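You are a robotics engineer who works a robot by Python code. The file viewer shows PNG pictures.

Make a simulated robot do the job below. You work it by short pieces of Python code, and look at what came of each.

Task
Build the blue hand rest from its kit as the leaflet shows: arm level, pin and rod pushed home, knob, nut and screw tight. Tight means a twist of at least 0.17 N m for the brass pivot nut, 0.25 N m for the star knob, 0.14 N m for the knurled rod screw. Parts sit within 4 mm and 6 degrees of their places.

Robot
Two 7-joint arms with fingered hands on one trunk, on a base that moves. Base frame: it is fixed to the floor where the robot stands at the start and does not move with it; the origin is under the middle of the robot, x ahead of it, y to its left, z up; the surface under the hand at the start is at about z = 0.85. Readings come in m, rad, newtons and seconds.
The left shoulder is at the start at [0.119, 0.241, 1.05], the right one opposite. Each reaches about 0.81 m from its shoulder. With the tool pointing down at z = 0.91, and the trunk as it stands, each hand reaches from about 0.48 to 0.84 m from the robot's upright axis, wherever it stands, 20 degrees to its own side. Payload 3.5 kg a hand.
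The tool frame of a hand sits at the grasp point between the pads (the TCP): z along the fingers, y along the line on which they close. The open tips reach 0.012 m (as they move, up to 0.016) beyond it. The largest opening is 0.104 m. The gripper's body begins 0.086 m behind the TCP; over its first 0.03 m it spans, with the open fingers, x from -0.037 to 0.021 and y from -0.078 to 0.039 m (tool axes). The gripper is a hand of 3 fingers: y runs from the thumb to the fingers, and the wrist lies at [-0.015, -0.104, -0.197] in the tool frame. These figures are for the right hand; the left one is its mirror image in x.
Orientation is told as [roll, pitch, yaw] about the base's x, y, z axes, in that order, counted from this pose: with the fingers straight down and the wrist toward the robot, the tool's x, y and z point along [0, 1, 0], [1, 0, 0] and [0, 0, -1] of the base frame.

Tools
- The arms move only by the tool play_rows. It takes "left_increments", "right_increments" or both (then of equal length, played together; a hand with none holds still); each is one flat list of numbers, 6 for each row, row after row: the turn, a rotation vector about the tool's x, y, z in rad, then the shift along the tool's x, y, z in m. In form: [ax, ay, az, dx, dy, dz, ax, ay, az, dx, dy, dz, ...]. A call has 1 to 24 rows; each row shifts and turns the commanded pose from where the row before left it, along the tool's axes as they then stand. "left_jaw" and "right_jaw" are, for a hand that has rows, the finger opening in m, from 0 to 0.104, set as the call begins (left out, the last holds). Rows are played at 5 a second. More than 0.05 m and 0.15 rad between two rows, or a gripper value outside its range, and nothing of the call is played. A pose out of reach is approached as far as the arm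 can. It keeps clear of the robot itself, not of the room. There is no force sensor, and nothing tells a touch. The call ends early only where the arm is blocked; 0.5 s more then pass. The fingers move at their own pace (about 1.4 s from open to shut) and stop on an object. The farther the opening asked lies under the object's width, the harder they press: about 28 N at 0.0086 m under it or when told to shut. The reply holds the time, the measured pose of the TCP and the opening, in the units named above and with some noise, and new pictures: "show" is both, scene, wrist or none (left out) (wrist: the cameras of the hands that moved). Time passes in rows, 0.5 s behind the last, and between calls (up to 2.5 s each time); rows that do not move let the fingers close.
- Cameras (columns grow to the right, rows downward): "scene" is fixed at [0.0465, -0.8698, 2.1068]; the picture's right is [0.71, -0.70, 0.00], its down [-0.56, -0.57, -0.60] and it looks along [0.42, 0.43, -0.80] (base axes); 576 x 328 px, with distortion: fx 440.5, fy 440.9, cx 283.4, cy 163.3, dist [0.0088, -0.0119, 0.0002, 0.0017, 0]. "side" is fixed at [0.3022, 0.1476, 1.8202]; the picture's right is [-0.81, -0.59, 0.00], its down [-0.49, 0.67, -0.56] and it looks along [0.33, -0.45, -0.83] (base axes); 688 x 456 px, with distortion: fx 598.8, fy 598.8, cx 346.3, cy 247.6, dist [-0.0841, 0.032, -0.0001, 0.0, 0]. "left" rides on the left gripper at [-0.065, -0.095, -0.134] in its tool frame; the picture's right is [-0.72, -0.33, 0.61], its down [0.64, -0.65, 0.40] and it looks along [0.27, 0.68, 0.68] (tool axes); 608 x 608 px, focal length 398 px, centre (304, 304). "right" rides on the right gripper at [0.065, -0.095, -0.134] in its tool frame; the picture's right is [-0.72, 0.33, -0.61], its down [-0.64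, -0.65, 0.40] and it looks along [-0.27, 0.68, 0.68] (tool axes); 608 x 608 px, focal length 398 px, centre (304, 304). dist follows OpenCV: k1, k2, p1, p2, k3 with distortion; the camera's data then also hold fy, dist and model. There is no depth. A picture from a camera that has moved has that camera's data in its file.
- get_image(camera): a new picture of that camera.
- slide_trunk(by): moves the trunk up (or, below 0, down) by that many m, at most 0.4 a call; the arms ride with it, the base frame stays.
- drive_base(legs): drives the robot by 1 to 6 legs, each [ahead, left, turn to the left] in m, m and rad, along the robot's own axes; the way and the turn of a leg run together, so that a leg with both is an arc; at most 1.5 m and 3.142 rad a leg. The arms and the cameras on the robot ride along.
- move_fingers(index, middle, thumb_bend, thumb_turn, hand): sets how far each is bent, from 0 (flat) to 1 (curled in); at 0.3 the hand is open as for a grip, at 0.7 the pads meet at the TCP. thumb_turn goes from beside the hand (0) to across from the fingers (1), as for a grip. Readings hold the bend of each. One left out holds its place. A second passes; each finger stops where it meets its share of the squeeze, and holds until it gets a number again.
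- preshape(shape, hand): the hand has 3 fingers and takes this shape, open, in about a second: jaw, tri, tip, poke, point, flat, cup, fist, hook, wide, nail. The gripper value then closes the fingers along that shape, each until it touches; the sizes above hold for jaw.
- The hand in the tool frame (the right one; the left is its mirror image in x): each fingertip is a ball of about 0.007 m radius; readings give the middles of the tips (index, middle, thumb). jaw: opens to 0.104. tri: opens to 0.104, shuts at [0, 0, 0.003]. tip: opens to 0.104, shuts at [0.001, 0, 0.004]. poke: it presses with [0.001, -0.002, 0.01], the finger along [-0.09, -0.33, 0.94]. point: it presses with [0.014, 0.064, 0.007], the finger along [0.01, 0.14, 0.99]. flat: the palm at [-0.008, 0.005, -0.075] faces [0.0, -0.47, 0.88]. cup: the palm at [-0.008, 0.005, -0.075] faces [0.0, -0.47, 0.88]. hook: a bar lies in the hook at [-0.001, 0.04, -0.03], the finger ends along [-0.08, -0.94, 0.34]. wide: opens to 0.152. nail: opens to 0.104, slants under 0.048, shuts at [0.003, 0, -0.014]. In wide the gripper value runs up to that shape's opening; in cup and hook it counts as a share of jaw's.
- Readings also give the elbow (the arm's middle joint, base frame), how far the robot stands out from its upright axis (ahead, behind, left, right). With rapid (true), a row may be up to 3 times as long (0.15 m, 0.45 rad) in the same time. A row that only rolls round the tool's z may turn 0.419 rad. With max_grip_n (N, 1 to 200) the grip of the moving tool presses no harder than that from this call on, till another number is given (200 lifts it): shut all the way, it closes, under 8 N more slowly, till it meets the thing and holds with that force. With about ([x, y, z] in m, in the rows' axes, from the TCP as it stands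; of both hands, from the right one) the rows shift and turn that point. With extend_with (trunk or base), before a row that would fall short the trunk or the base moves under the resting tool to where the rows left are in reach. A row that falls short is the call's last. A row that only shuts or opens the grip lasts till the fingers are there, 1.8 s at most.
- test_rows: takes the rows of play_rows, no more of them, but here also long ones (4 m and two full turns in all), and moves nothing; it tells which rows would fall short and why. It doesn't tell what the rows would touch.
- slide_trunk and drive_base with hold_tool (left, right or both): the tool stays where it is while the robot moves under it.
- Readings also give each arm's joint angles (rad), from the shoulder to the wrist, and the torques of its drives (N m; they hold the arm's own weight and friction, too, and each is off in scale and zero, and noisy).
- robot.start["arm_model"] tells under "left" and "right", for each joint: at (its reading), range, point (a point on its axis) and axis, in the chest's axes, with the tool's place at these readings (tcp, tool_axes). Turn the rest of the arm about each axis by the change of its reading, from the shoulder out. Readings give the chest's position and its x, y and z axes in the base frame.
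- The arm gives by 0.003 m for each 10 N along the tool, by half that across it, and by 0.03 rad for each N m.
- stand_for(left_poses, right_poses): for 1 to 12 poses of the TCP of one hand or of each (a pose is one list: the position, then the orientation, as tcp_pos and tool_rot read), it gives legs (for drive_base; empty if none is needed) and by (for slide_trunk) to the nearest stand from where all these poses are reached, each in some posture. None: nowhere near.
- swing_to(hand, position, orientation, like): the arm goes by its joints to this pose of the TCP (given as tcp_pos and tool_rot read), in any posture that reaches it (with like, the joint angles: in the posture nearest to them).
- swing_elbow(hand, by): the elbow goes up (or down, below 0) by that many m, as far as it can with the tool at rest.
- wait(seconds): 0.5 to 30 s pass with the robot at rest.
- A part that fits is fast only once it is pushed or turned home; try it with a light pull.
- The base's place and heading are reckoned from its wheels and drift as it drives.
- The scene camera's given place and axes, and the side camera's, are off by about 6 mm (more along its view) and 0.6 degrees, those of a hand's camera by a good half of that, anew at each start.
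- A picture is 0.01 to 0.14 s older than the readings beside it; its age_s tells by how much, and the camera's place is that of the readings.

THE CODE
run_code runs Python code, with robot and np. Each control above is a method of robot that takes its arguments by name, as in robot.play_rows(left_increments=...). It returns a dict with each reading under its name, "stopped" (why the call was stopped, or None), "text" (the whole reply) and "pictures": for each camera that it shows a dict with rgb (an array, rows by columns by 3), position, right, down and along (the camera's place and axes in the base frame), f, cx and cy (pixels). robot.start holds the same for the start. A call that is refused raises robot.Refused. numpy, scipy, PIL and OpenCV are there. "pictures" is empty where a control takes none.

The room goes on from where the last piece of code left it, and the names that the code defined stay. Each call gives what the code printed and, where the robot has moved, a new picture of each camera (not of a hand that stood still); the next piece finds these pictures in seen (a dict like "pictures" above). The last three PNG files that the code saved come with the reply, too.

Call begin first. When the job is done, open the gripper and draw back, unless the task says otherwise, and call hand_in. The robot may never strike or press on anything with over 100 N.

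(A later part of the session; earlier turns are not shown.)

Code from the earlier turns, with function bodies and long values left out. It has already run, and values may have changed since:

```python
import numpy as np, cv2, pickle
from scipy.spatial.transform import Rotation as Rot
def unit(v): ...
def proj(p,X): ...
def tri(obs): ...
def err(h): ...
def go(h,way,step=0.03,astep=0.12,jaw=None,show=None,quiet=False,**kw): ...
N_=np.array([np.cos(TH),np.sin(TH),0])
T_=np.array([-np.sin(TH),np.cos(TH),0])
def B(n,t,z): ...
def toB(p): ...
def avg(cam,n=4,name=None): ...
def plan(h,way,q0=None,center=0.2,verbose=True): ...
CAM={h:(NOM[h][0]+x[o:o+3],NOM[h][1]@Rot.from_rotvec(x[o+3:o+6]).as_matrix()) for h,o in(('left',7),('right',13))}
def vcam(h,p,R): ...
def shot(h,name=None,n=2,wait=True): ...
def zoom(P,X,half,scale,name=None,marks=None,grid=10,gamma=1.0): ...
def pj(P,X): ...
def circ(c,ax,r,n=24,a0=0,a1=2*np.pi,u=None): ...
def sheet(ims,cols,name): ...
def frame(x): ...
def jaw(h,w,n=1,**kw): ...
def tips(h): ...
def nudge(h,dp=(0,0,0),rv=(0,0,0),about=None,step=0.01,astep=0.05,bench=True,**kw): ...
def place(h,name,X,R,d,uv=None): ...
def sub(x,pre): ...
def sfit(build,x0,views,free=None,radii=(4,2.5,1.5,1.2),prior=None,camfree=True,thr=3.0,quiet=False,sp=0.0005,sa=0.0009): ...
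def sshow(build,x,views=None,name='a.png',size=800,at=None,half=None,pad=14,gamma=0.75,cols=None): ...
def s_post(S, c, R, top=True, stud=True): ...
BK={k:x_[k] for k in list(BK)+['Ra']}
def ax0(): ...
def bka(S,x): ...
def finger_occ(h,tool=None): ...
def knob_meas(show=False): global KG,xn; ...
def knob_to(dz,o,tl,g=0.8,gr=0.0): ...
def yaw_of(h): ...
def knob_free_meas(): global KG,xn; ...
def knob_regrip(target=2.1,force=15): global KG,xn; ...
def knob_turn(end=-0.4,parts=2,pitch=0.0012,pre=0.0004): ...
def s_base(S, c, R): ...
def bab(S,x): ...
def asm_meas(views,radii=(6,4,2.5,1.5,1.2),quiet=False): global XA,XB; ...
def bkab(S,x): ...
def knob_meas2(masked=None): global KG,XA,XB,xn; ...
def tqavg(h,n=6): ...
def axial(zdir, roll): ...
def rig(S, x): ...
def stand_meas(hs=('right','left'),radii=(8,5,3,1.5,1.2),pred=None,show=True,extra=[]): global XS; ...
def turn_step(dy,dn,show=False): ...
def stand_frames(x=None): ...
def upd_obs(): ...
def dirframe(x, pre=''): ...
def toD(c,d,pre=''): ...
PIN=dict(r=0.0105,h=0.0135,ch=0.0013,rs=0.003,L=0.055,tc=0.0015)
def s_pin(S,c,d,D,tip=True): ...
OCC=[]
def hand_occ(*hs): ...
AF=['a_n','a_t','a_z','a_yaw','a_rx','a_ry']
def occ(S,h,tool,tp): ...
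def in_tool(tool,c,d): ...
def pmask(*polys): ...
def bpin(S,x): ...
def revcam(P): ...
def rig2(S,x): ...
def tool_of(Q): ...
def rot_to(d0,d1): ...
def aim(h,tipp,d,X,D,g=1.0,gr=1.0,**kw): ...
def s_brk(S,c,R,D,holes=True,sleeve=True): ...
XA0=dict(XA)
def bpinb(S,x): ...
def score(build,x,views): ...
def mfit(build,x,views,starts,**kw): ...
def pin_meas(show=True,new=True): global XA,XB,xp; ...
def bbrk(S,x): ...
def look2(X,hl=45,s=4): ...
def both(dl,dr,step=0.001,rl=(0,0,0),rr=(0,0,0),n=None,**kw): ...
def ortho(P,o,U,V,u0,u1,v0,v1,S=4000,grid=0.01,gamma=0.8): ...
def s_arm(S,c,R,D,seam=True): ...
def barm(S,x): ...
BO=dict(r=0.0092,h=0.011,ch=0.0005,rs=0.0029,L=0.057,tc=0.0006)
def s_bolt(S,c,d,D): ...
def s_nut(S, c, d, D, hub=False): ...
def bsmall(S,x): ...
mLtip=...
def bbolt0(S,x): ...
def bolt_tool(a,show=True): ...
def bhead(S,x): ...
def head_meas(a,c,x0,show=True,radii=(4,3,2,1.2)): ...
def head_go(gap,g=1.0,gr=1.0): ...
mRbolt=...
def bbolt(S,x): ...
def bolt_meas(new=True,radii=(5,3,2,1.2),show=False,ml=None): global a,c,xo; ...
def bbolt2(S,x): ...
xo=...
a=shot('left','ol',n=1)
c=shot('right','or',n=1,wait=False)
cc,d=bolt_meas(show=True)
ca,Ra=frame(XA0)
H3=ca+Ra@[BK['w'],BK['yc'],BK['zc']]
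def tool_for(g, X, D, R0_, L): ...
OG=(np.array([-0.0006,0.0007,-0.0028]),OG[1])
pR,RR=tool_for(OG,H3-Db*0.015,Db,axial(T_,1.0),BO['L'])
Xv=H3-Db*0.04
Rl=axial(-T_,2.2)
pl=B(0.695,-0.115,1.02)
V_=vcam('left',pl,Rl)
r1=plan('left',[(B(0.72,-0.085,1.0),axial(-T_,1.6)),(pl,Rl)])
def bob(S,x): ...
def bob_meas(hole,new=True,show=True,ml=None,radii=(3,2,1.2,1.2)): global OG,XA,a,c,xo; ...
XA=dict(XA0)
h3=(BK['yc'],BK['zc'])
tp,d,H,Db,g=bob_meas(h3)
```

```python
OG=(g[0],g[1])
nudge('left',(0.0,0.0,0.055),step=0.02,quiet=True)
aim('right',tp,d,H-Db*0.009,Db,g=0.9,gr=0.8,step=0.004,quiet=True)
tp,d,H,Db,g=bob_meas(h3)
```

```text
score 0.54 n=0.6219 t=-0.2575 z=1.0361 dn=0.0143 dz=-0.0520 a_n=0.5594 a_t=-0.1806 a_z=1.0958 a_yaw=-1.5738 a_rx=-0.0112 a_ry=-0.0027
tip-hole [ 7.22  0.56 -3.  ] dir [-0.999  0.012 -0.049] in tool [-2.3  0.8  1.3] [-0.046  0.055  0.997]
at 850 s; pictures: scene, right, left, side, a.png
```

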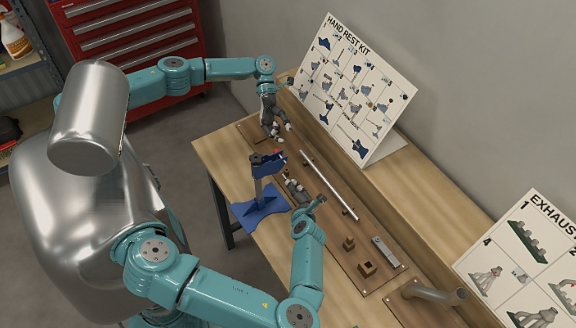

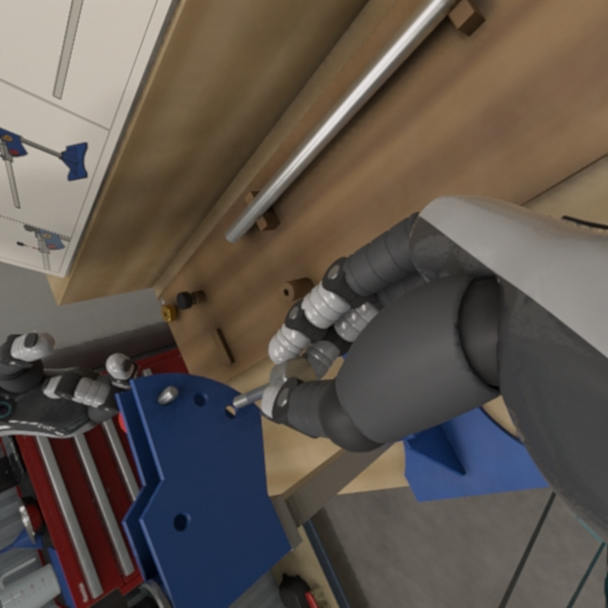

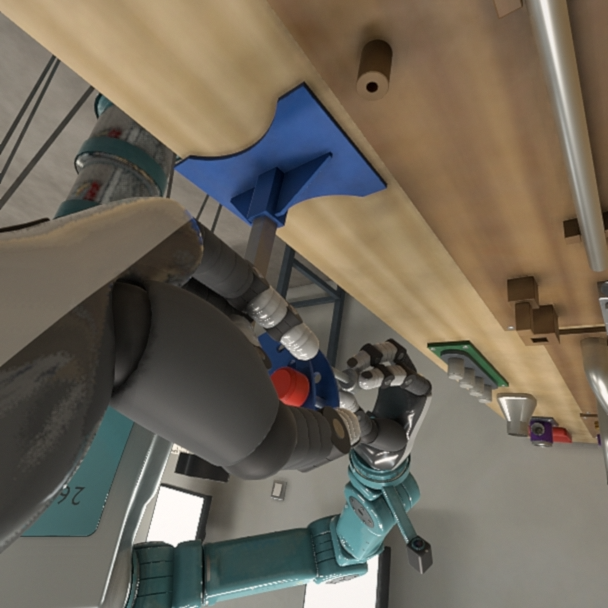

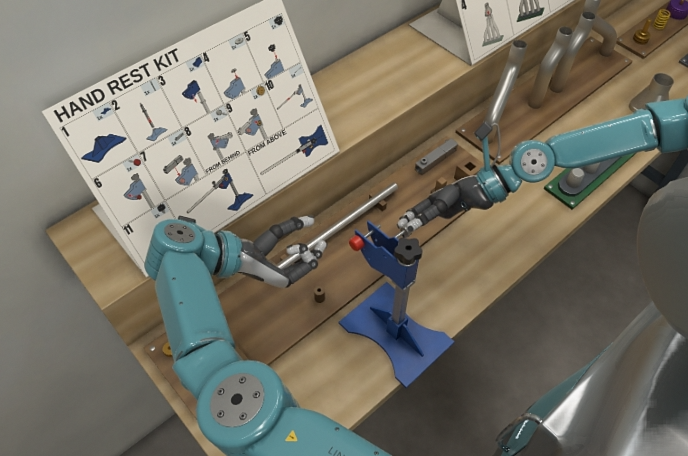

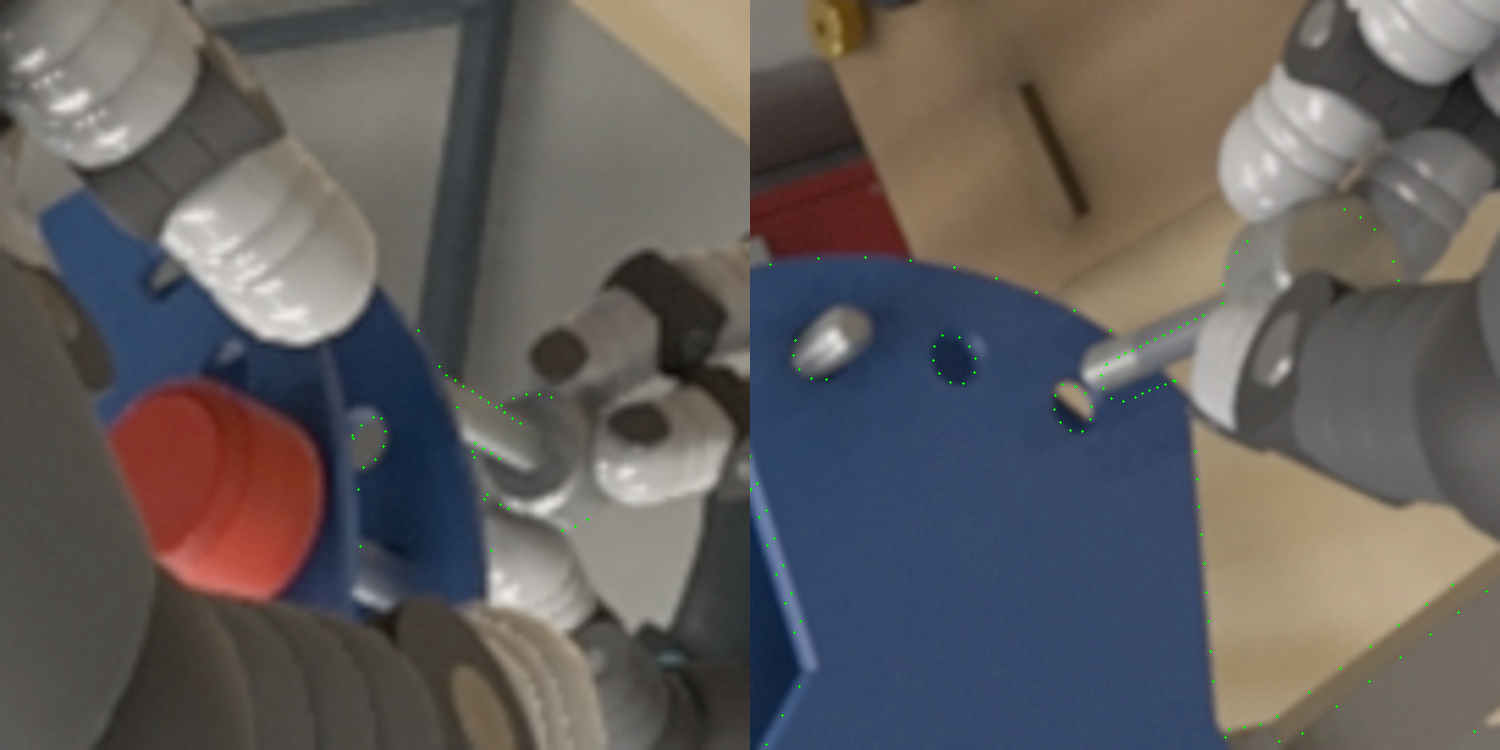

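```python
def bob_meas(hole,new=True,show=True,ml=None,useL=True,w=0.03):
    global xo,XA,a,c,OG
    if new: c=shot('right','or',n=1);a=shot('left','ol',n=1,wait=False)
    a['mask']=mLtip if ml is None else ml;c['mask']=mRbolt;OCC[:]=[]
    V=[a,c] if useL else [c]
    # 1: bracket alone (bolt only as an occluder) -> corrected cameras
    p,R=c['tool'];x=dict(toD(p+R@OG[0],R@OG[1]),**ax0())
    def b1(S,x_):
        ca,Ra=frame(sub(x_,'a_'));s_brk(S,ca,Ra,BK);s_post(S,ca-Ra[:,2]*0.0015,Ra,top=False,stud=False);hp=ca+Ra@[-BK['w']-PIN['h'],BK['ya'],BK['za']-0.0004]
        if S.vis:
            S.cyl(hp,hp+Ra[:,0]*PIN['h'],PIN['r']+0.0005,0,0);S.cyl(hp,hp+Ra[:,0]*PIN['L'],PIN['rs']+0.0008,0,0)
            hd,d=dirframe(x);S.cyl(hd,hd+d*(BO['L']+0.001),0.005,0,0)
    pr=dict(a_z=(XA0['z'],0.0005),a_n=(x['a_n'],0.001),a_t=(x['a_t'],0.001),a_rx=(XA0['rx'],0.004),a_ry=(XA0['ry'],0.005),a_yaw=(x['a_yaw'],0.01))
    xa=mfit(b1,ax0(),V,[{},{'a_t':0.0015},{'a_t':-0.0015}],radii=(2.5,1.5,1.2),prior=pr,sp=0.0008,sa=0.002);V=sfit.views;XA=sub(xa,'a_')
    # 2: bolt with fixed cameras
    p,R=tool_of(V[-1]);x=toD(p+R@OG0,R@OG[1]);ca,Ra=frame(XA)
    def b2(S,x_):
        s_bolt(S,*dirframe(x_),BO)
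        if S.vis:
            n0=len(S.X);s_brk(S,ca,Ra,BK,holes=False);del S.X[n0:],S.T[n0:],S.ok[n0:]
    pr={k:(x[k],0.0005) for k in 'ntz'};pr.update(dn=(x['dn'],0.05),dz=(x['dz'],0.05))
    xo=mfit(b2,x,V,[{'dn':i,'dz':j} for i,j in[(0,0),(w,0),(-w,0),(0,w),(0,-w)]],free=['n','t','z','dn','dz'],radii=(2,1.5,1.2),prior=pr,camfree=False)
    hd,d=dirframe(xo);tp=hd+d*BO['L'];H=ca+Ra@[BK['w'],*hole];g=in_tool((p,R),hd,d);OG=g
    print('tip-hole',(Ra.T@(tp-H)*1000).round(2),'dir',(Ra.T@d).round(3),'in tool',(g[0]*1000).round(1),g[1].round(3))
    if show: sshow(bob,dict(xo,**xa),V,size=750,at=H+Ra[:,0]*0.015,half=0.04)
    return tp,d,H,-Ra[:,0],g
OG0=np.array([-0.0008,0.0007,-0.0026]);OG=(OG0,unit([-0.02,0.0,1]));XA=dict(XA0)
tp,d,H,Db,g=bob_meas(h3,new=False)
```

```text
score 0.56 a_n=0.5588 a_t=-0.1799 a_z=1.0955 a_yaw=-1.5509 a_rx=-0.0074 a_ry=0.0027
score 0.61 n=0.6228 t=-0.2612 z=1.0389 dn=0.0397 dz=-0.0007
tip-hole [13.42  2.57  2.77] dir [-0.998  0.06  -0.003] in tool [-0.1 -0.5 -3.4] [0.002 0.026 1.   ]
at 850 s; pictures: a.png
```

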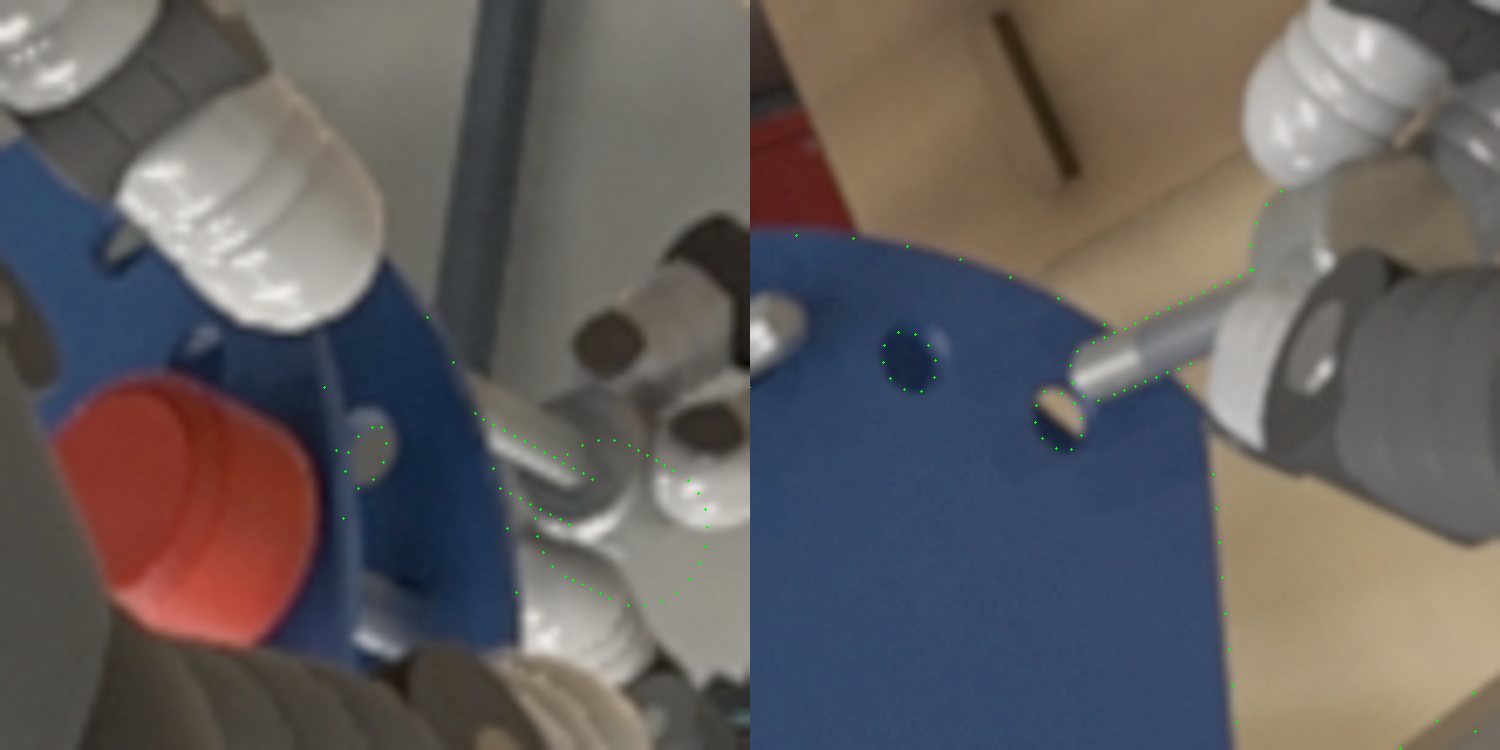

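```python
p,R=c['tool'];x=dict(toD(p+R@OG[0],R@OG[1]),**{'a_'+k:v for k,v in XA0.items()})
print(x,toB(tool_of(sfit.views[1])[0]-p)*1000,toB(tool_of(sfit.views[0])[0]-a['tool'][0])*1000)
sshow(bob,x,[a,c],size=900,at=H+Ra[:,0]*0.01,half=0.075)
```

```text
{'n': np.float64(0.6226368818329266), 't': np.float64(-0.2602500389783825), 'z': np.float64(1.0384829538042921), 'dn': np.float64(0.039653572996853736), 'dz': np.float64(-0.0004977543457757868), 'sg': np.float64(1.0), 'a_n': np.float64(0.5583637295879893), 'a_t': np.float64(-0.18075296977522226), 'a_z': np.float64(1.095268222482654), 'a_yaw': np.float64(-1.5613711523068394), 'a_rx': np.float64(-0.003837468897236259), 'a_ry': np.float64(-0.0018053500006778276)} [ 0.1625 -0.98    0.3942] [-0.4512  0.539  -1.3405]
at 850 s; pictures: a.png
```

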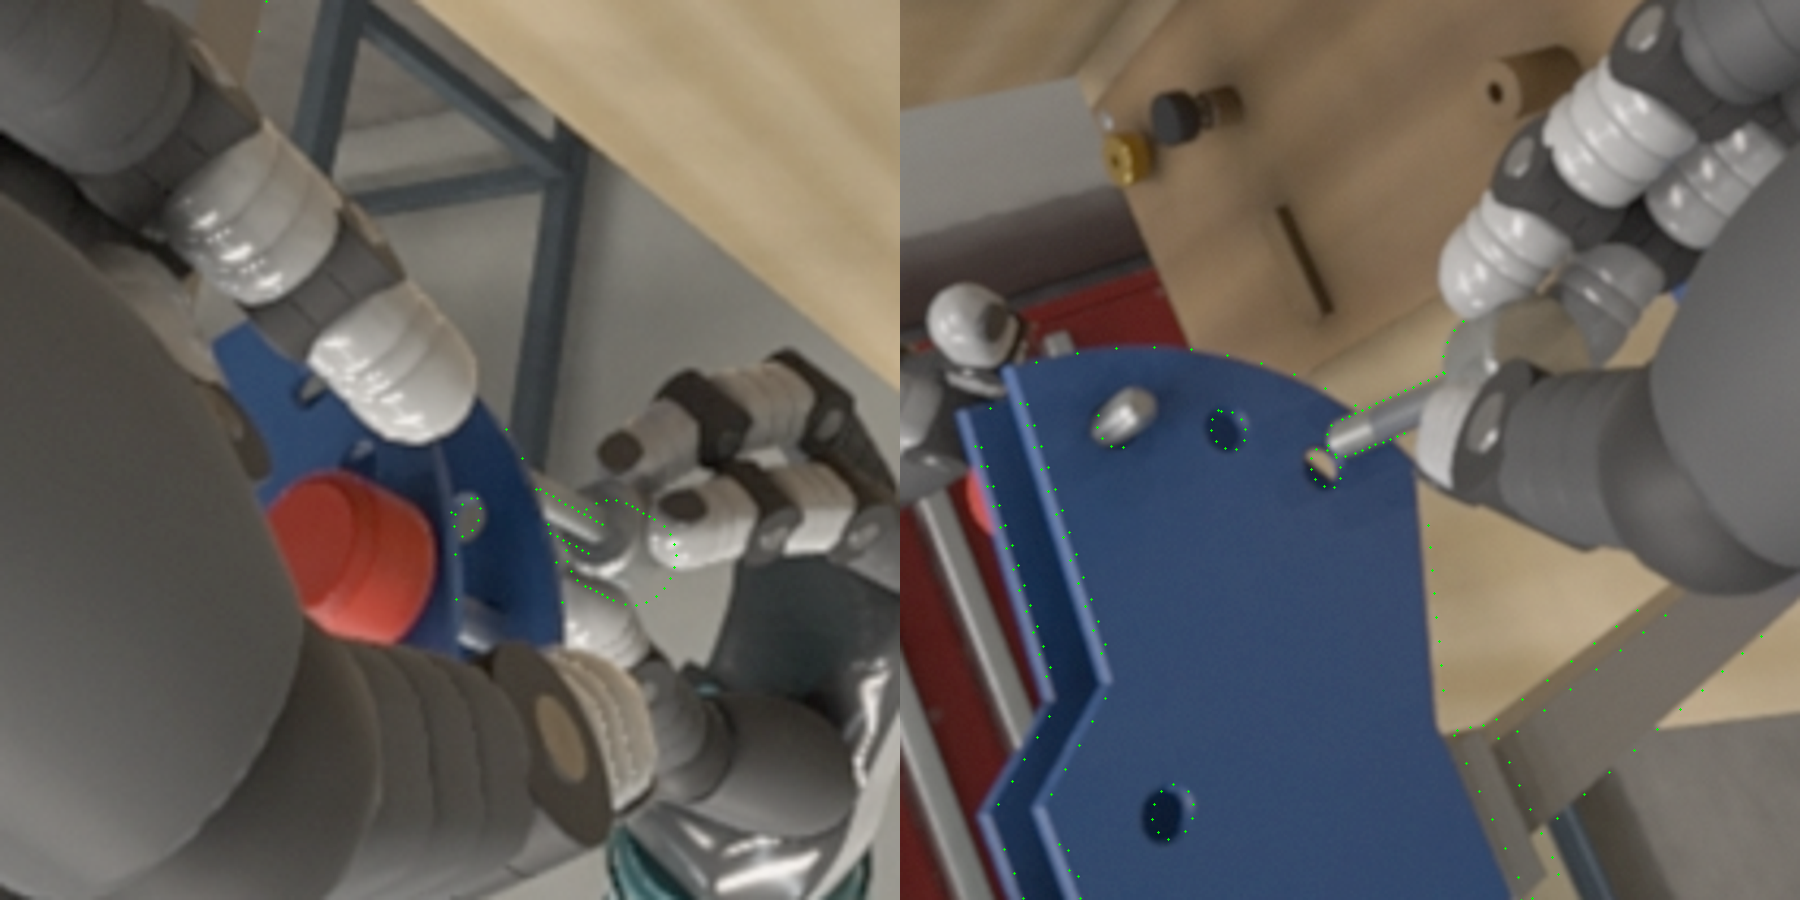

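```python
p,R=c['tool'];tp_=np.array(c['read']['right_fingertips']);print(tp_)
W=[p+R@t for t in tp_]
cir=np.vstack([circ(w,unit(a['position']-w),0.007,16)[0] for w in W])
zoom(a,p,55,8,'b.png',marks=cir,gamma=0.75)
hd,r_=tri([(a,(347.5,379.5)),(c,(283,374))]);print('inner face',R.T@(hd-p),r_)
cir2=np.vstack([circ(w,unit(c['position']-w),0.007,16)[0] for w in W]);zoom(c,p,70,6,'a.png',marks=cir2,gamma=0.75)
```

```text
[[ 0.009   0.01    0.0037]
 [-0.0071  0.0132  0.0044]
 [-0.0004 -0.0122  0.0035]]
inner face [0.0005 0.0033 0.0119] [0.0013 0.0013]
at 850 s; pictures: b.png, a.png
```

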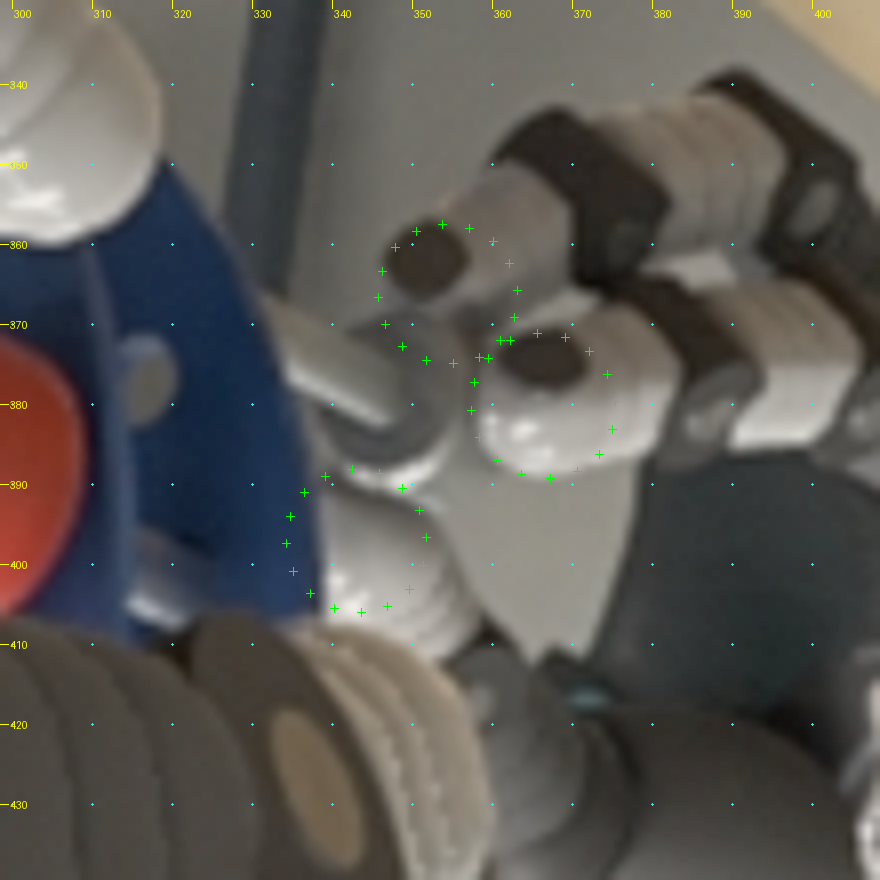

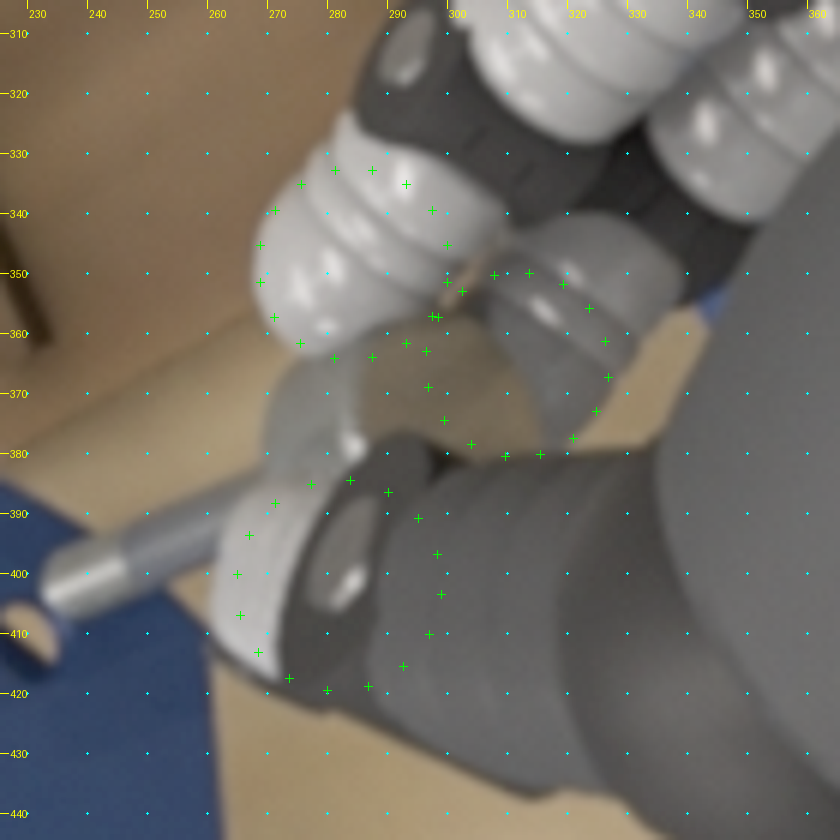

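```python
a['mask']=mLtip.copy()
cv2.fillPoly(a['mask'],[np.array([(356,352),(400,340),(400,420),(338,420),(336,389),(352,392),(358,386)],np.int32)],0)
p,R=c['tool'];best=None
x=dict(toD(p+R@[-0.001,0.0025,0.0],R@unit([-0.005,0.02,1])),**{'a_'+k:v for k,v in XA0.items()})
pr=dict(a_z=(XA0['z'],0.0005),a_n=(x['a_n'],0.001),a_t=(x['a_t'],0.001),a_rx=(XA0['rx'],0.004),a_ry=(XA0['ry'],0.005),a_yaw=(x['a_yaw'],0.01),dn=(x['dn'],0.03),dz=(x['dz'],0.03))
xo=mfit(bob,x,[a,c],[{},{'dz':-0.02},{'dz':0.02},{'dn':0.02},{'a_t':0.001,'t':0.001}],free=['n','t','z','dn','dz']+AF,radii=(2.5,1.5,1.2),prior=pr,sp=0.0007,sa=0.0015)
XA=sub(xo,'a_');ca,Ra=frame(XA);hd,d=dirframe(xo);tp=hd+d*BO['L'];H=ca+Ra@[BK['w'],*h3];g=in_tool(tool_of(sfit.views[1]),hd,d)
print('tip-hole',(Ra.T@(tp-H)*1000).round(2),'dir',(Ra.T@d).round(3),'in tool',(g[0]*1000).round(1),g[1].round(3))
sshow(bob,xo,size=800,at=H+Ra[:,0]*0.015,half=0.045)
```

```text
score 0.60 n=0.6224 t=-0.2567 z=1.0359 dn=0.0426 dz=-0.0048 a_n=0.5585 a_t=-0.1797 a_z=1.0951 a_yaw=-1.5499 a_rx=-0.0066 a_ry=-0.0018
tip-hole [ 8.88  2.75 -0.21] dir [-0.998  0.063 -0.003] in tool [-1.7  1.8  0.9] [0.004 0.03  1.   ]
at 850 s; pictures: a.png
```

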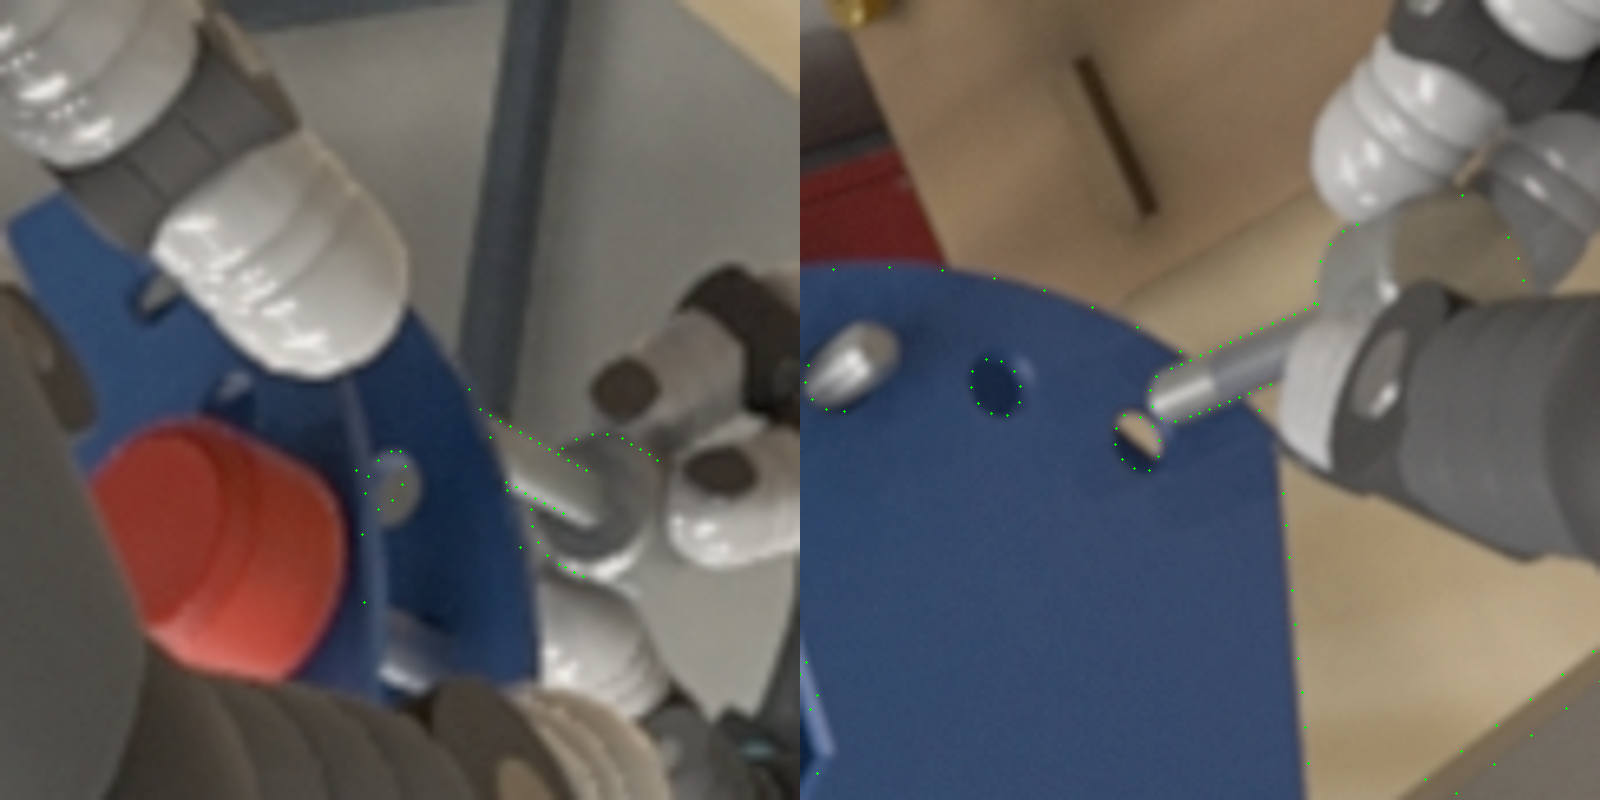

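```python
OG=g
def bob_meas(hole,new=True,show=True,ml=None,w=0.025):
    global xo,XA,a,c,OG
    if new: c=shot('right','or',n=1);a=shot('left','ol',n=1,wait=False)
    a['mask']=(mLtip if ml is None else ml).copy();c['mask']=mRbolt;OCC[:]=[]
    p,R=c['tool']
    for t in np.array(c['read']['right_fingertips']):
        W=p+R@t;u=pj(a,np.array([W]))[0];cv2.circle(a['mask'],(int(u[0]),int(u[1])),int(398*0.0075/np.linalg.norm(W-a['position'])),0,-1)
    x=dict(toD(p+R@OG[0],R@OG[1]),**ax0())
    pr=dict(a_z=(XA0['z'],0.0005),a_n=(x['a_n'],0.001),a_t=(x['a_t'],0.001),a_rx=(XA0['rx'],0.004),a_ry=(XA0['ry'],0.005),a_yaw=(x['a_yaw'],0.007),dn=(x['dn'],0.03),dz=(x['dz'],0.03),**{k:(x[k],0.001) for k in 'ntz'})
    xo=mfit(bob,x,[a,c],[{},{'dz':-w},{'dz':w},{'dn':w},{'dn':-w},{'a_t':0.001,'t':0.001},{'a_t':-0.001,'t':-0.001}],free=['n','t','z','dn','dz']+AF,radii=(2.5,1.5,1.2),prior=pr,sp=0.0007,sa=0.0015)
    XA=sub(xo,'a_');ca,Ra=frame(XA);hd,d=dirframe(xo);tp=hd+d*BO['L'];H=ca+Ra@[BK['w'],*hole];g=in_tool(tool_of(sfit.views[1]),hd,d);OG=((OG[0]+g[0])/2,g[1])
    print('tip-hole',(Ra.T@(tp-H)*1000).round(2),'dir',(Ra.T@d).round(3),'in tool',(g[0]*1000).round(1),g[1].round(3))
    if show: sshow(bob,xo,size=800,at=H+Ra[:,0]*0.012,half=0.04)
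    return tp,d,H,-Ra[:,0],g
Db=-frame(XA0)[1][:,0];XA['yaw']=-1.56
aim('right',tp,d,H-Db*0.0035,Db,g=0.95,gr=0.85,step=0.003,quiet=True)
tp,d,H,Db,g=bob_meas(h3)
```

```text
score 0.58 n=0.6235 t=-0.2512 z=1.0359 dn=0.0027 dz=0.0049 a_n=0.5586 a_t=-0.1789 a_z=1.0950 a_yaw=-1.5652 a_rx=-0.0059 a_ry=-0.0054
tip-hole [2.88 1.81 0.35] dir [-1.     0.008  0.01 ] in tool [-1.6  1.5  0.8] [0.01  0.023 1.   ]
at 851 s; pictures: scene, right, side, a.png
```

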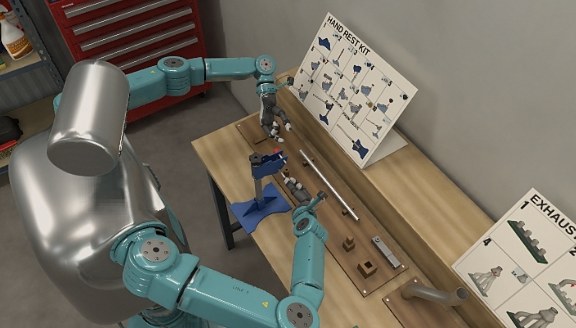

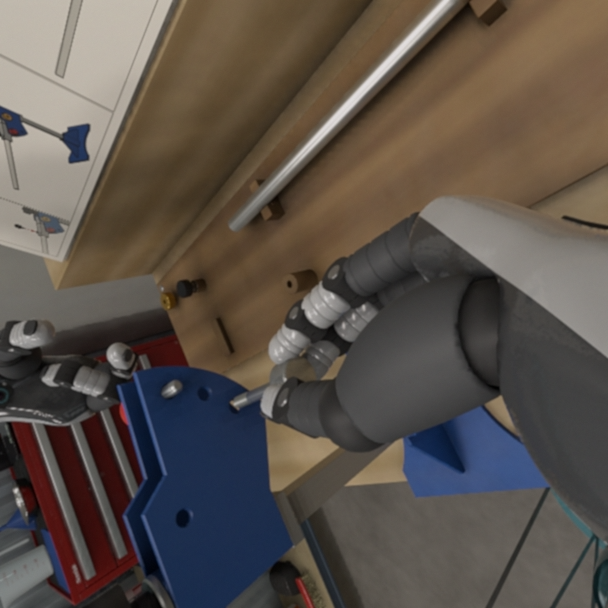

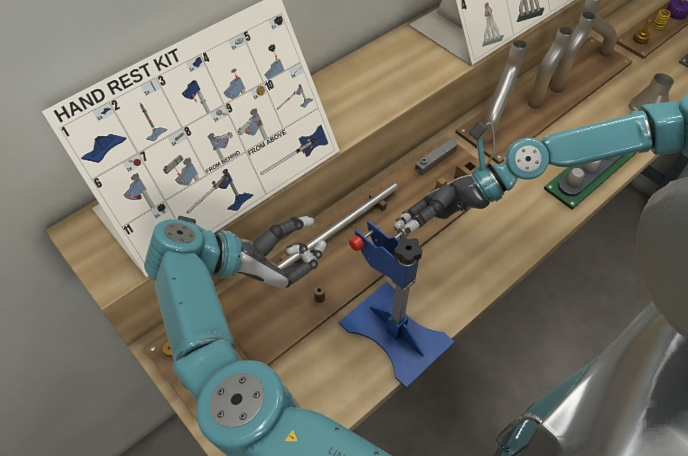

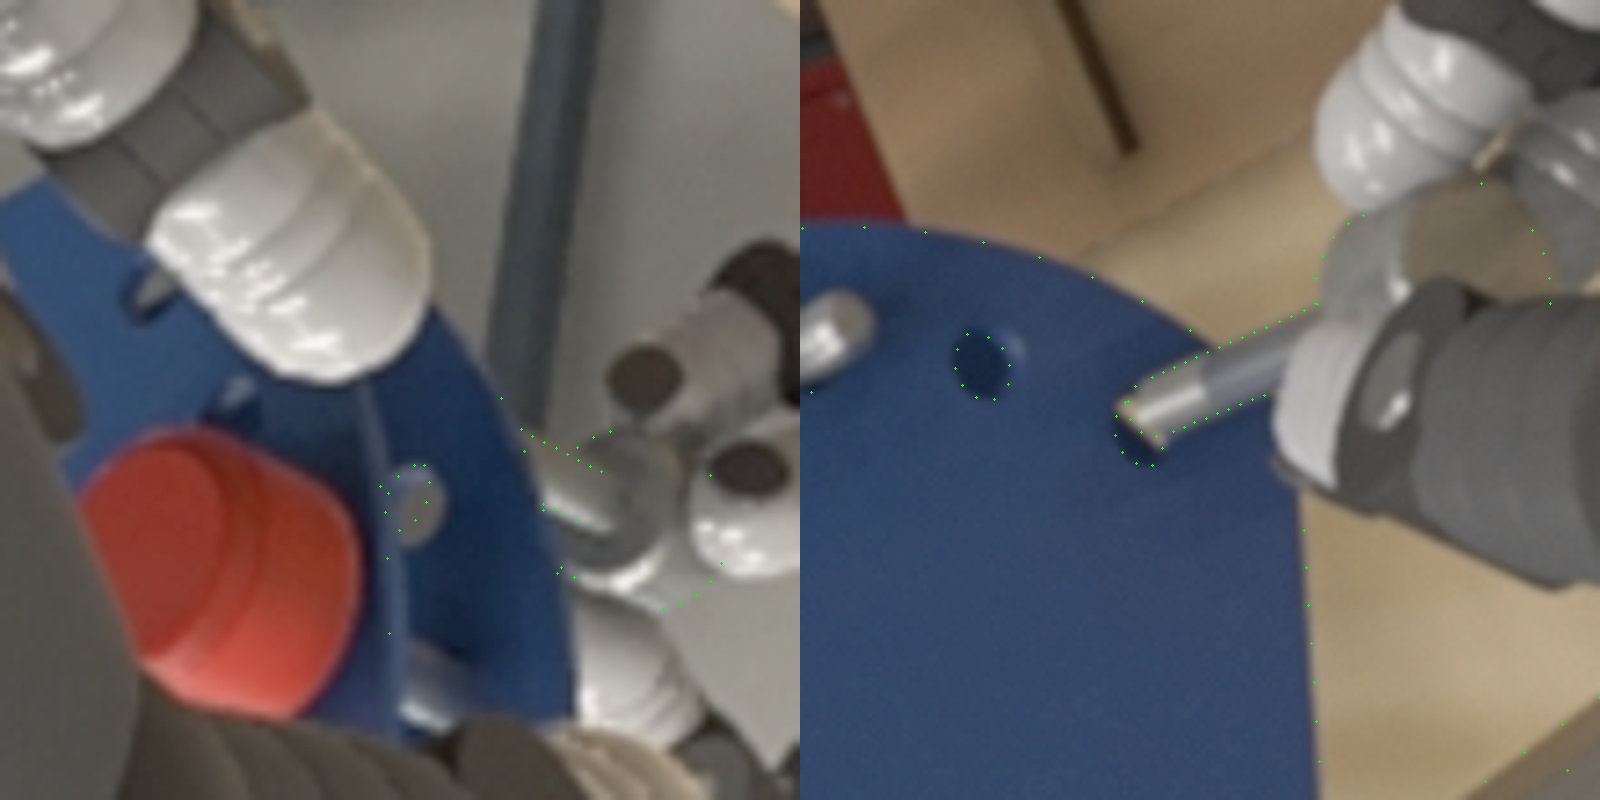

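```python
Ra=frame(XA)[1]
nudge('right',Ra@[0,-0.0018,-0.0002],bench=False,step=0.001,quiet=True)
nudge('right',Db*0.002,bench=False,step=0.001,quiet=True)
tp,d,H,Db,g=bob_meas(h3,show=False)
sshow(bob,xo,[sfit.views[1]],size=700,at=H,half=0.018,name='a.png');zoom(sfit.views[1],H,34,10.3,'b.png',grid=0,gamma=0.7)
```

```text
score 0.58 n=0.6206 t=-0.2499 z=1.0354 dn=0.0008 dz=-0.0000 a_n=0.5584 a_t=-0.1785 a_z=1.0951 a_yaw=-1.5717 a_rx=-0.0050 a_ry=-0.0080
tip-hole [ 1.33 -0.89 -0.71] dir [-1.    -0.     0.008] in tool [-1.1  1.  -0.8] [0.004 0.026 1.   ]
at 853 s; pictures: scene, side, a.png, b.png
```

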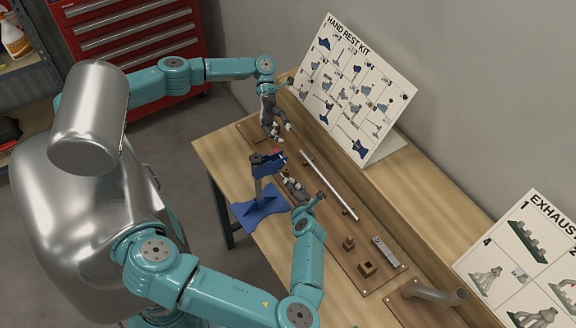

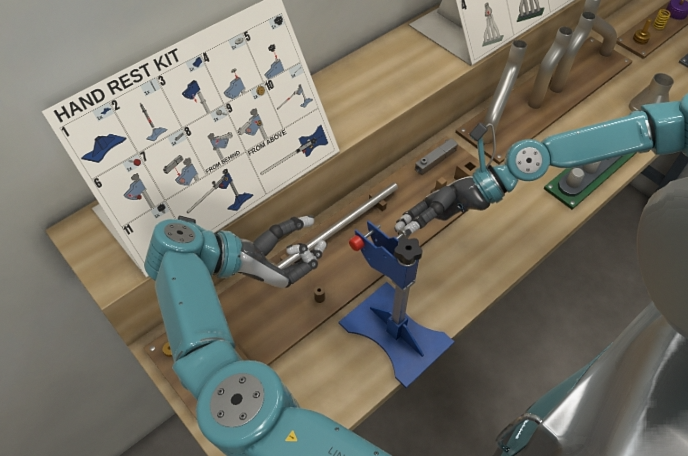

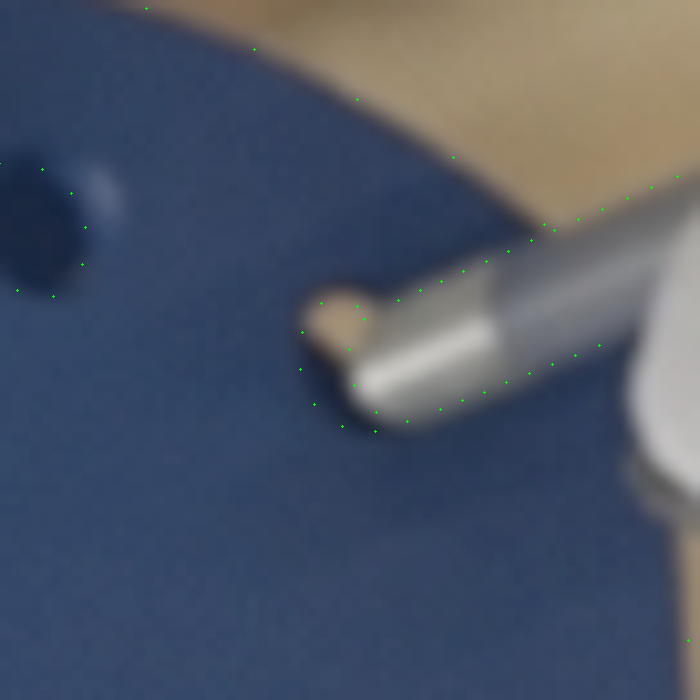

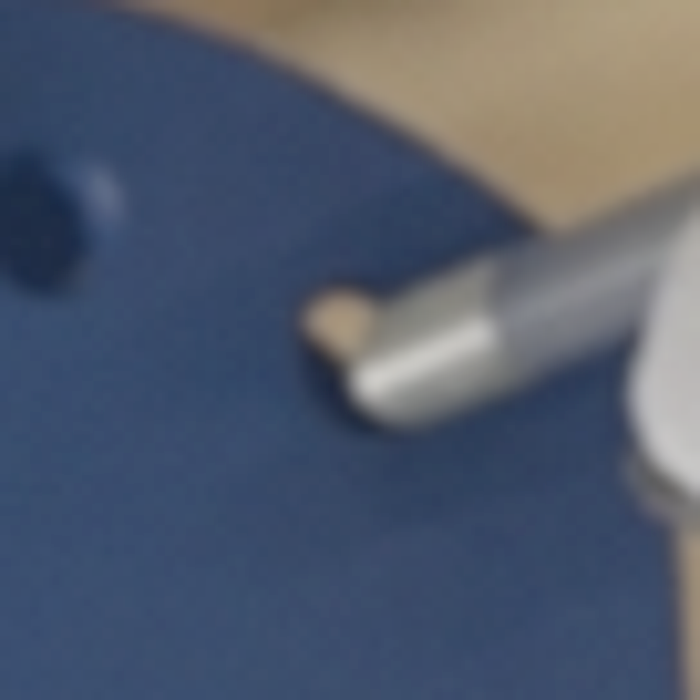

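```python
nudge('right',Ra@[0,0.0007,0.0005]+Db*0.0005,bench=False,step=0.001,quiet=True)
nudge('right',Db*0.005,bench=False,step=0.001,quiet=True)
tp,d,H,Db,g=bob_meas(h3,show=False)
sshow(bob,xo,[sfit.views[1]],size=700,at=H,half=0.025,name='a.png')
```

```text
score 0.53 n=0.6218 t=-0.2449 z=1.0361 dn=-0.0007 dz=0.0409 a_n=0.5583 a_t=-0.1785 a_z=1.0952 a_yaw=-1.5698 a_rx=-0.0070 a_ry=-0.0099
tip-hole [-3.51  0.46  2.4 ] dir [-0.999 -0.     0.051] in tool [-1.3  1.9  0.1] [ 0.025 -0.01   1.   ]
at 855 s; pictures: scene, right, side, a.png
```

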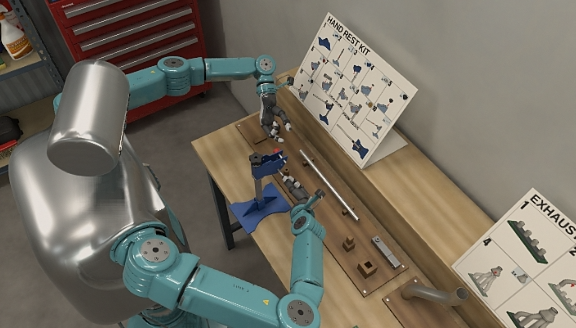

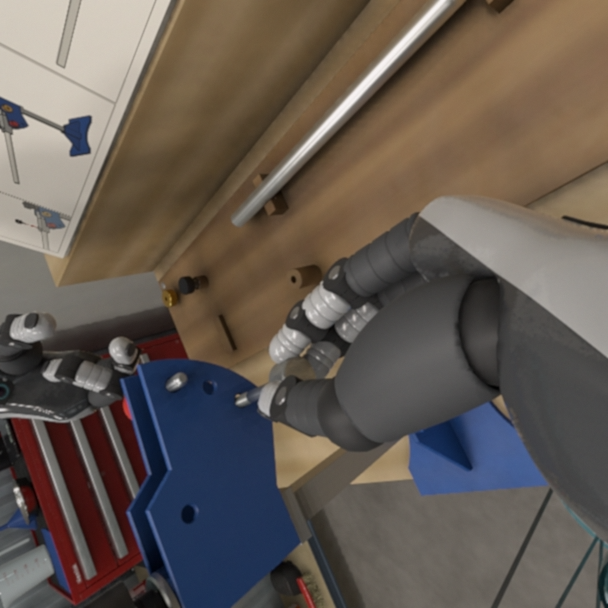

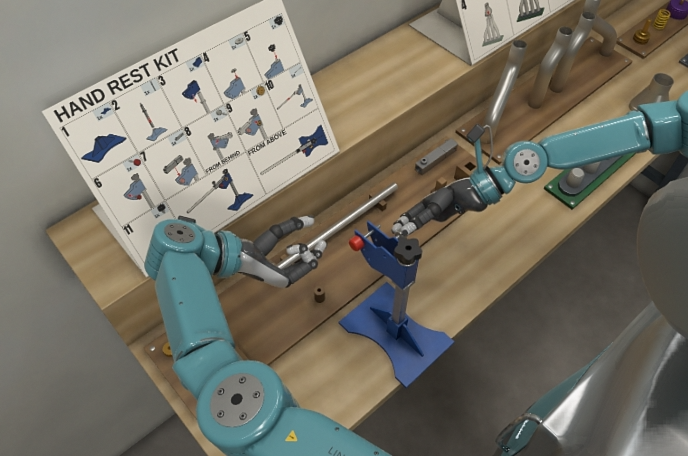

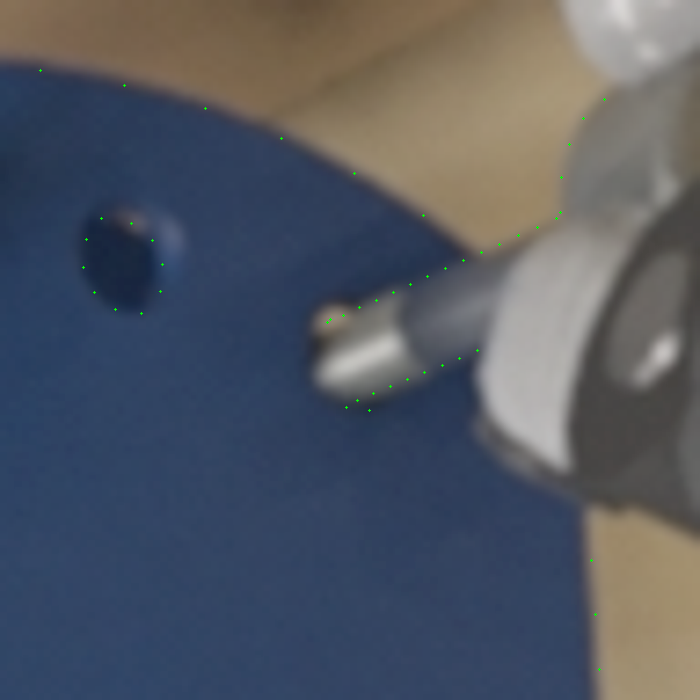

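```python
def brk_shift(P0,P1,X,half=22):
    # image shift of a patch between two pictures of a resting camera
    u,v=[int(t) for t in proj(P0,X)];f=lambda P:cv2.cvtColor(np.asarray(P['rgb'],np.uint8),cv2.COLOR_RGB2GRAY).astype(np.float32)
    A=f(P0)[v-half:v+half,u-half:u+half];Bq=f(P1)[v-half-8:v+half+8,u-half-8:u+half+8];r=cv2.matchTemplate(Bq,A,cv2.TM_CCOEFF_NORMED);_,m,_,(i,j)=cv2.minMaxLoc(r)
    q=lambda a,b,c:0.5*(a-c)/(a-2*b+c)
    di=q(*r[j,i-1:i+2]) if 0<i<16 else 0;dj=q(*r[j-1:j+2,i]) if 0<j<16 else 0
    return np.array([i+di-8,j+dj-8]).round(2),round(m,2)
s0=avg('side',3);Xk=frame(XA0)[0]+frame(XA0)[1]@[-0.014,0.05,-0.045]
for dd in(0.017,0.005,0.005):
    nudge('right',Db*dd,bench=False,step=0.002,quiet=True);c=shot('right',n=1)
    print(brk_shift(s0,avg('side',3),Xk,16),(toB(err('right')[0])*1000).round(1))
a=shot('left',wait=False);tips('right')
sheet([zoom(a,H,50,7,grid=0,gamma=0.7),zoom(c,H,50,7,grid=0,gamma=0.7)],2,'a.png')
```

```text
(array([-0.24,  0.29], dtype=float32), 0.99) [ 1.1  0.6 -1.6]
(array([-0.2 ,  0.24], dtype=float32), 0.99) [ 0.8 -0.6 -1.1]
(array([-0.76, -0.06], dtype=float32), 0.97) [ 2.  -1.1 -0.8]
tri w 0.0104 [[0.0089, 0.0092, 0.0028], [-0.0081, 0.0118, 0.0025], [-0.002, -0.0133, 0.0028]] [0.69, 0.67, 0.66, 1.0]
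at 861 s; pictures: scene, right, side, a.png
```

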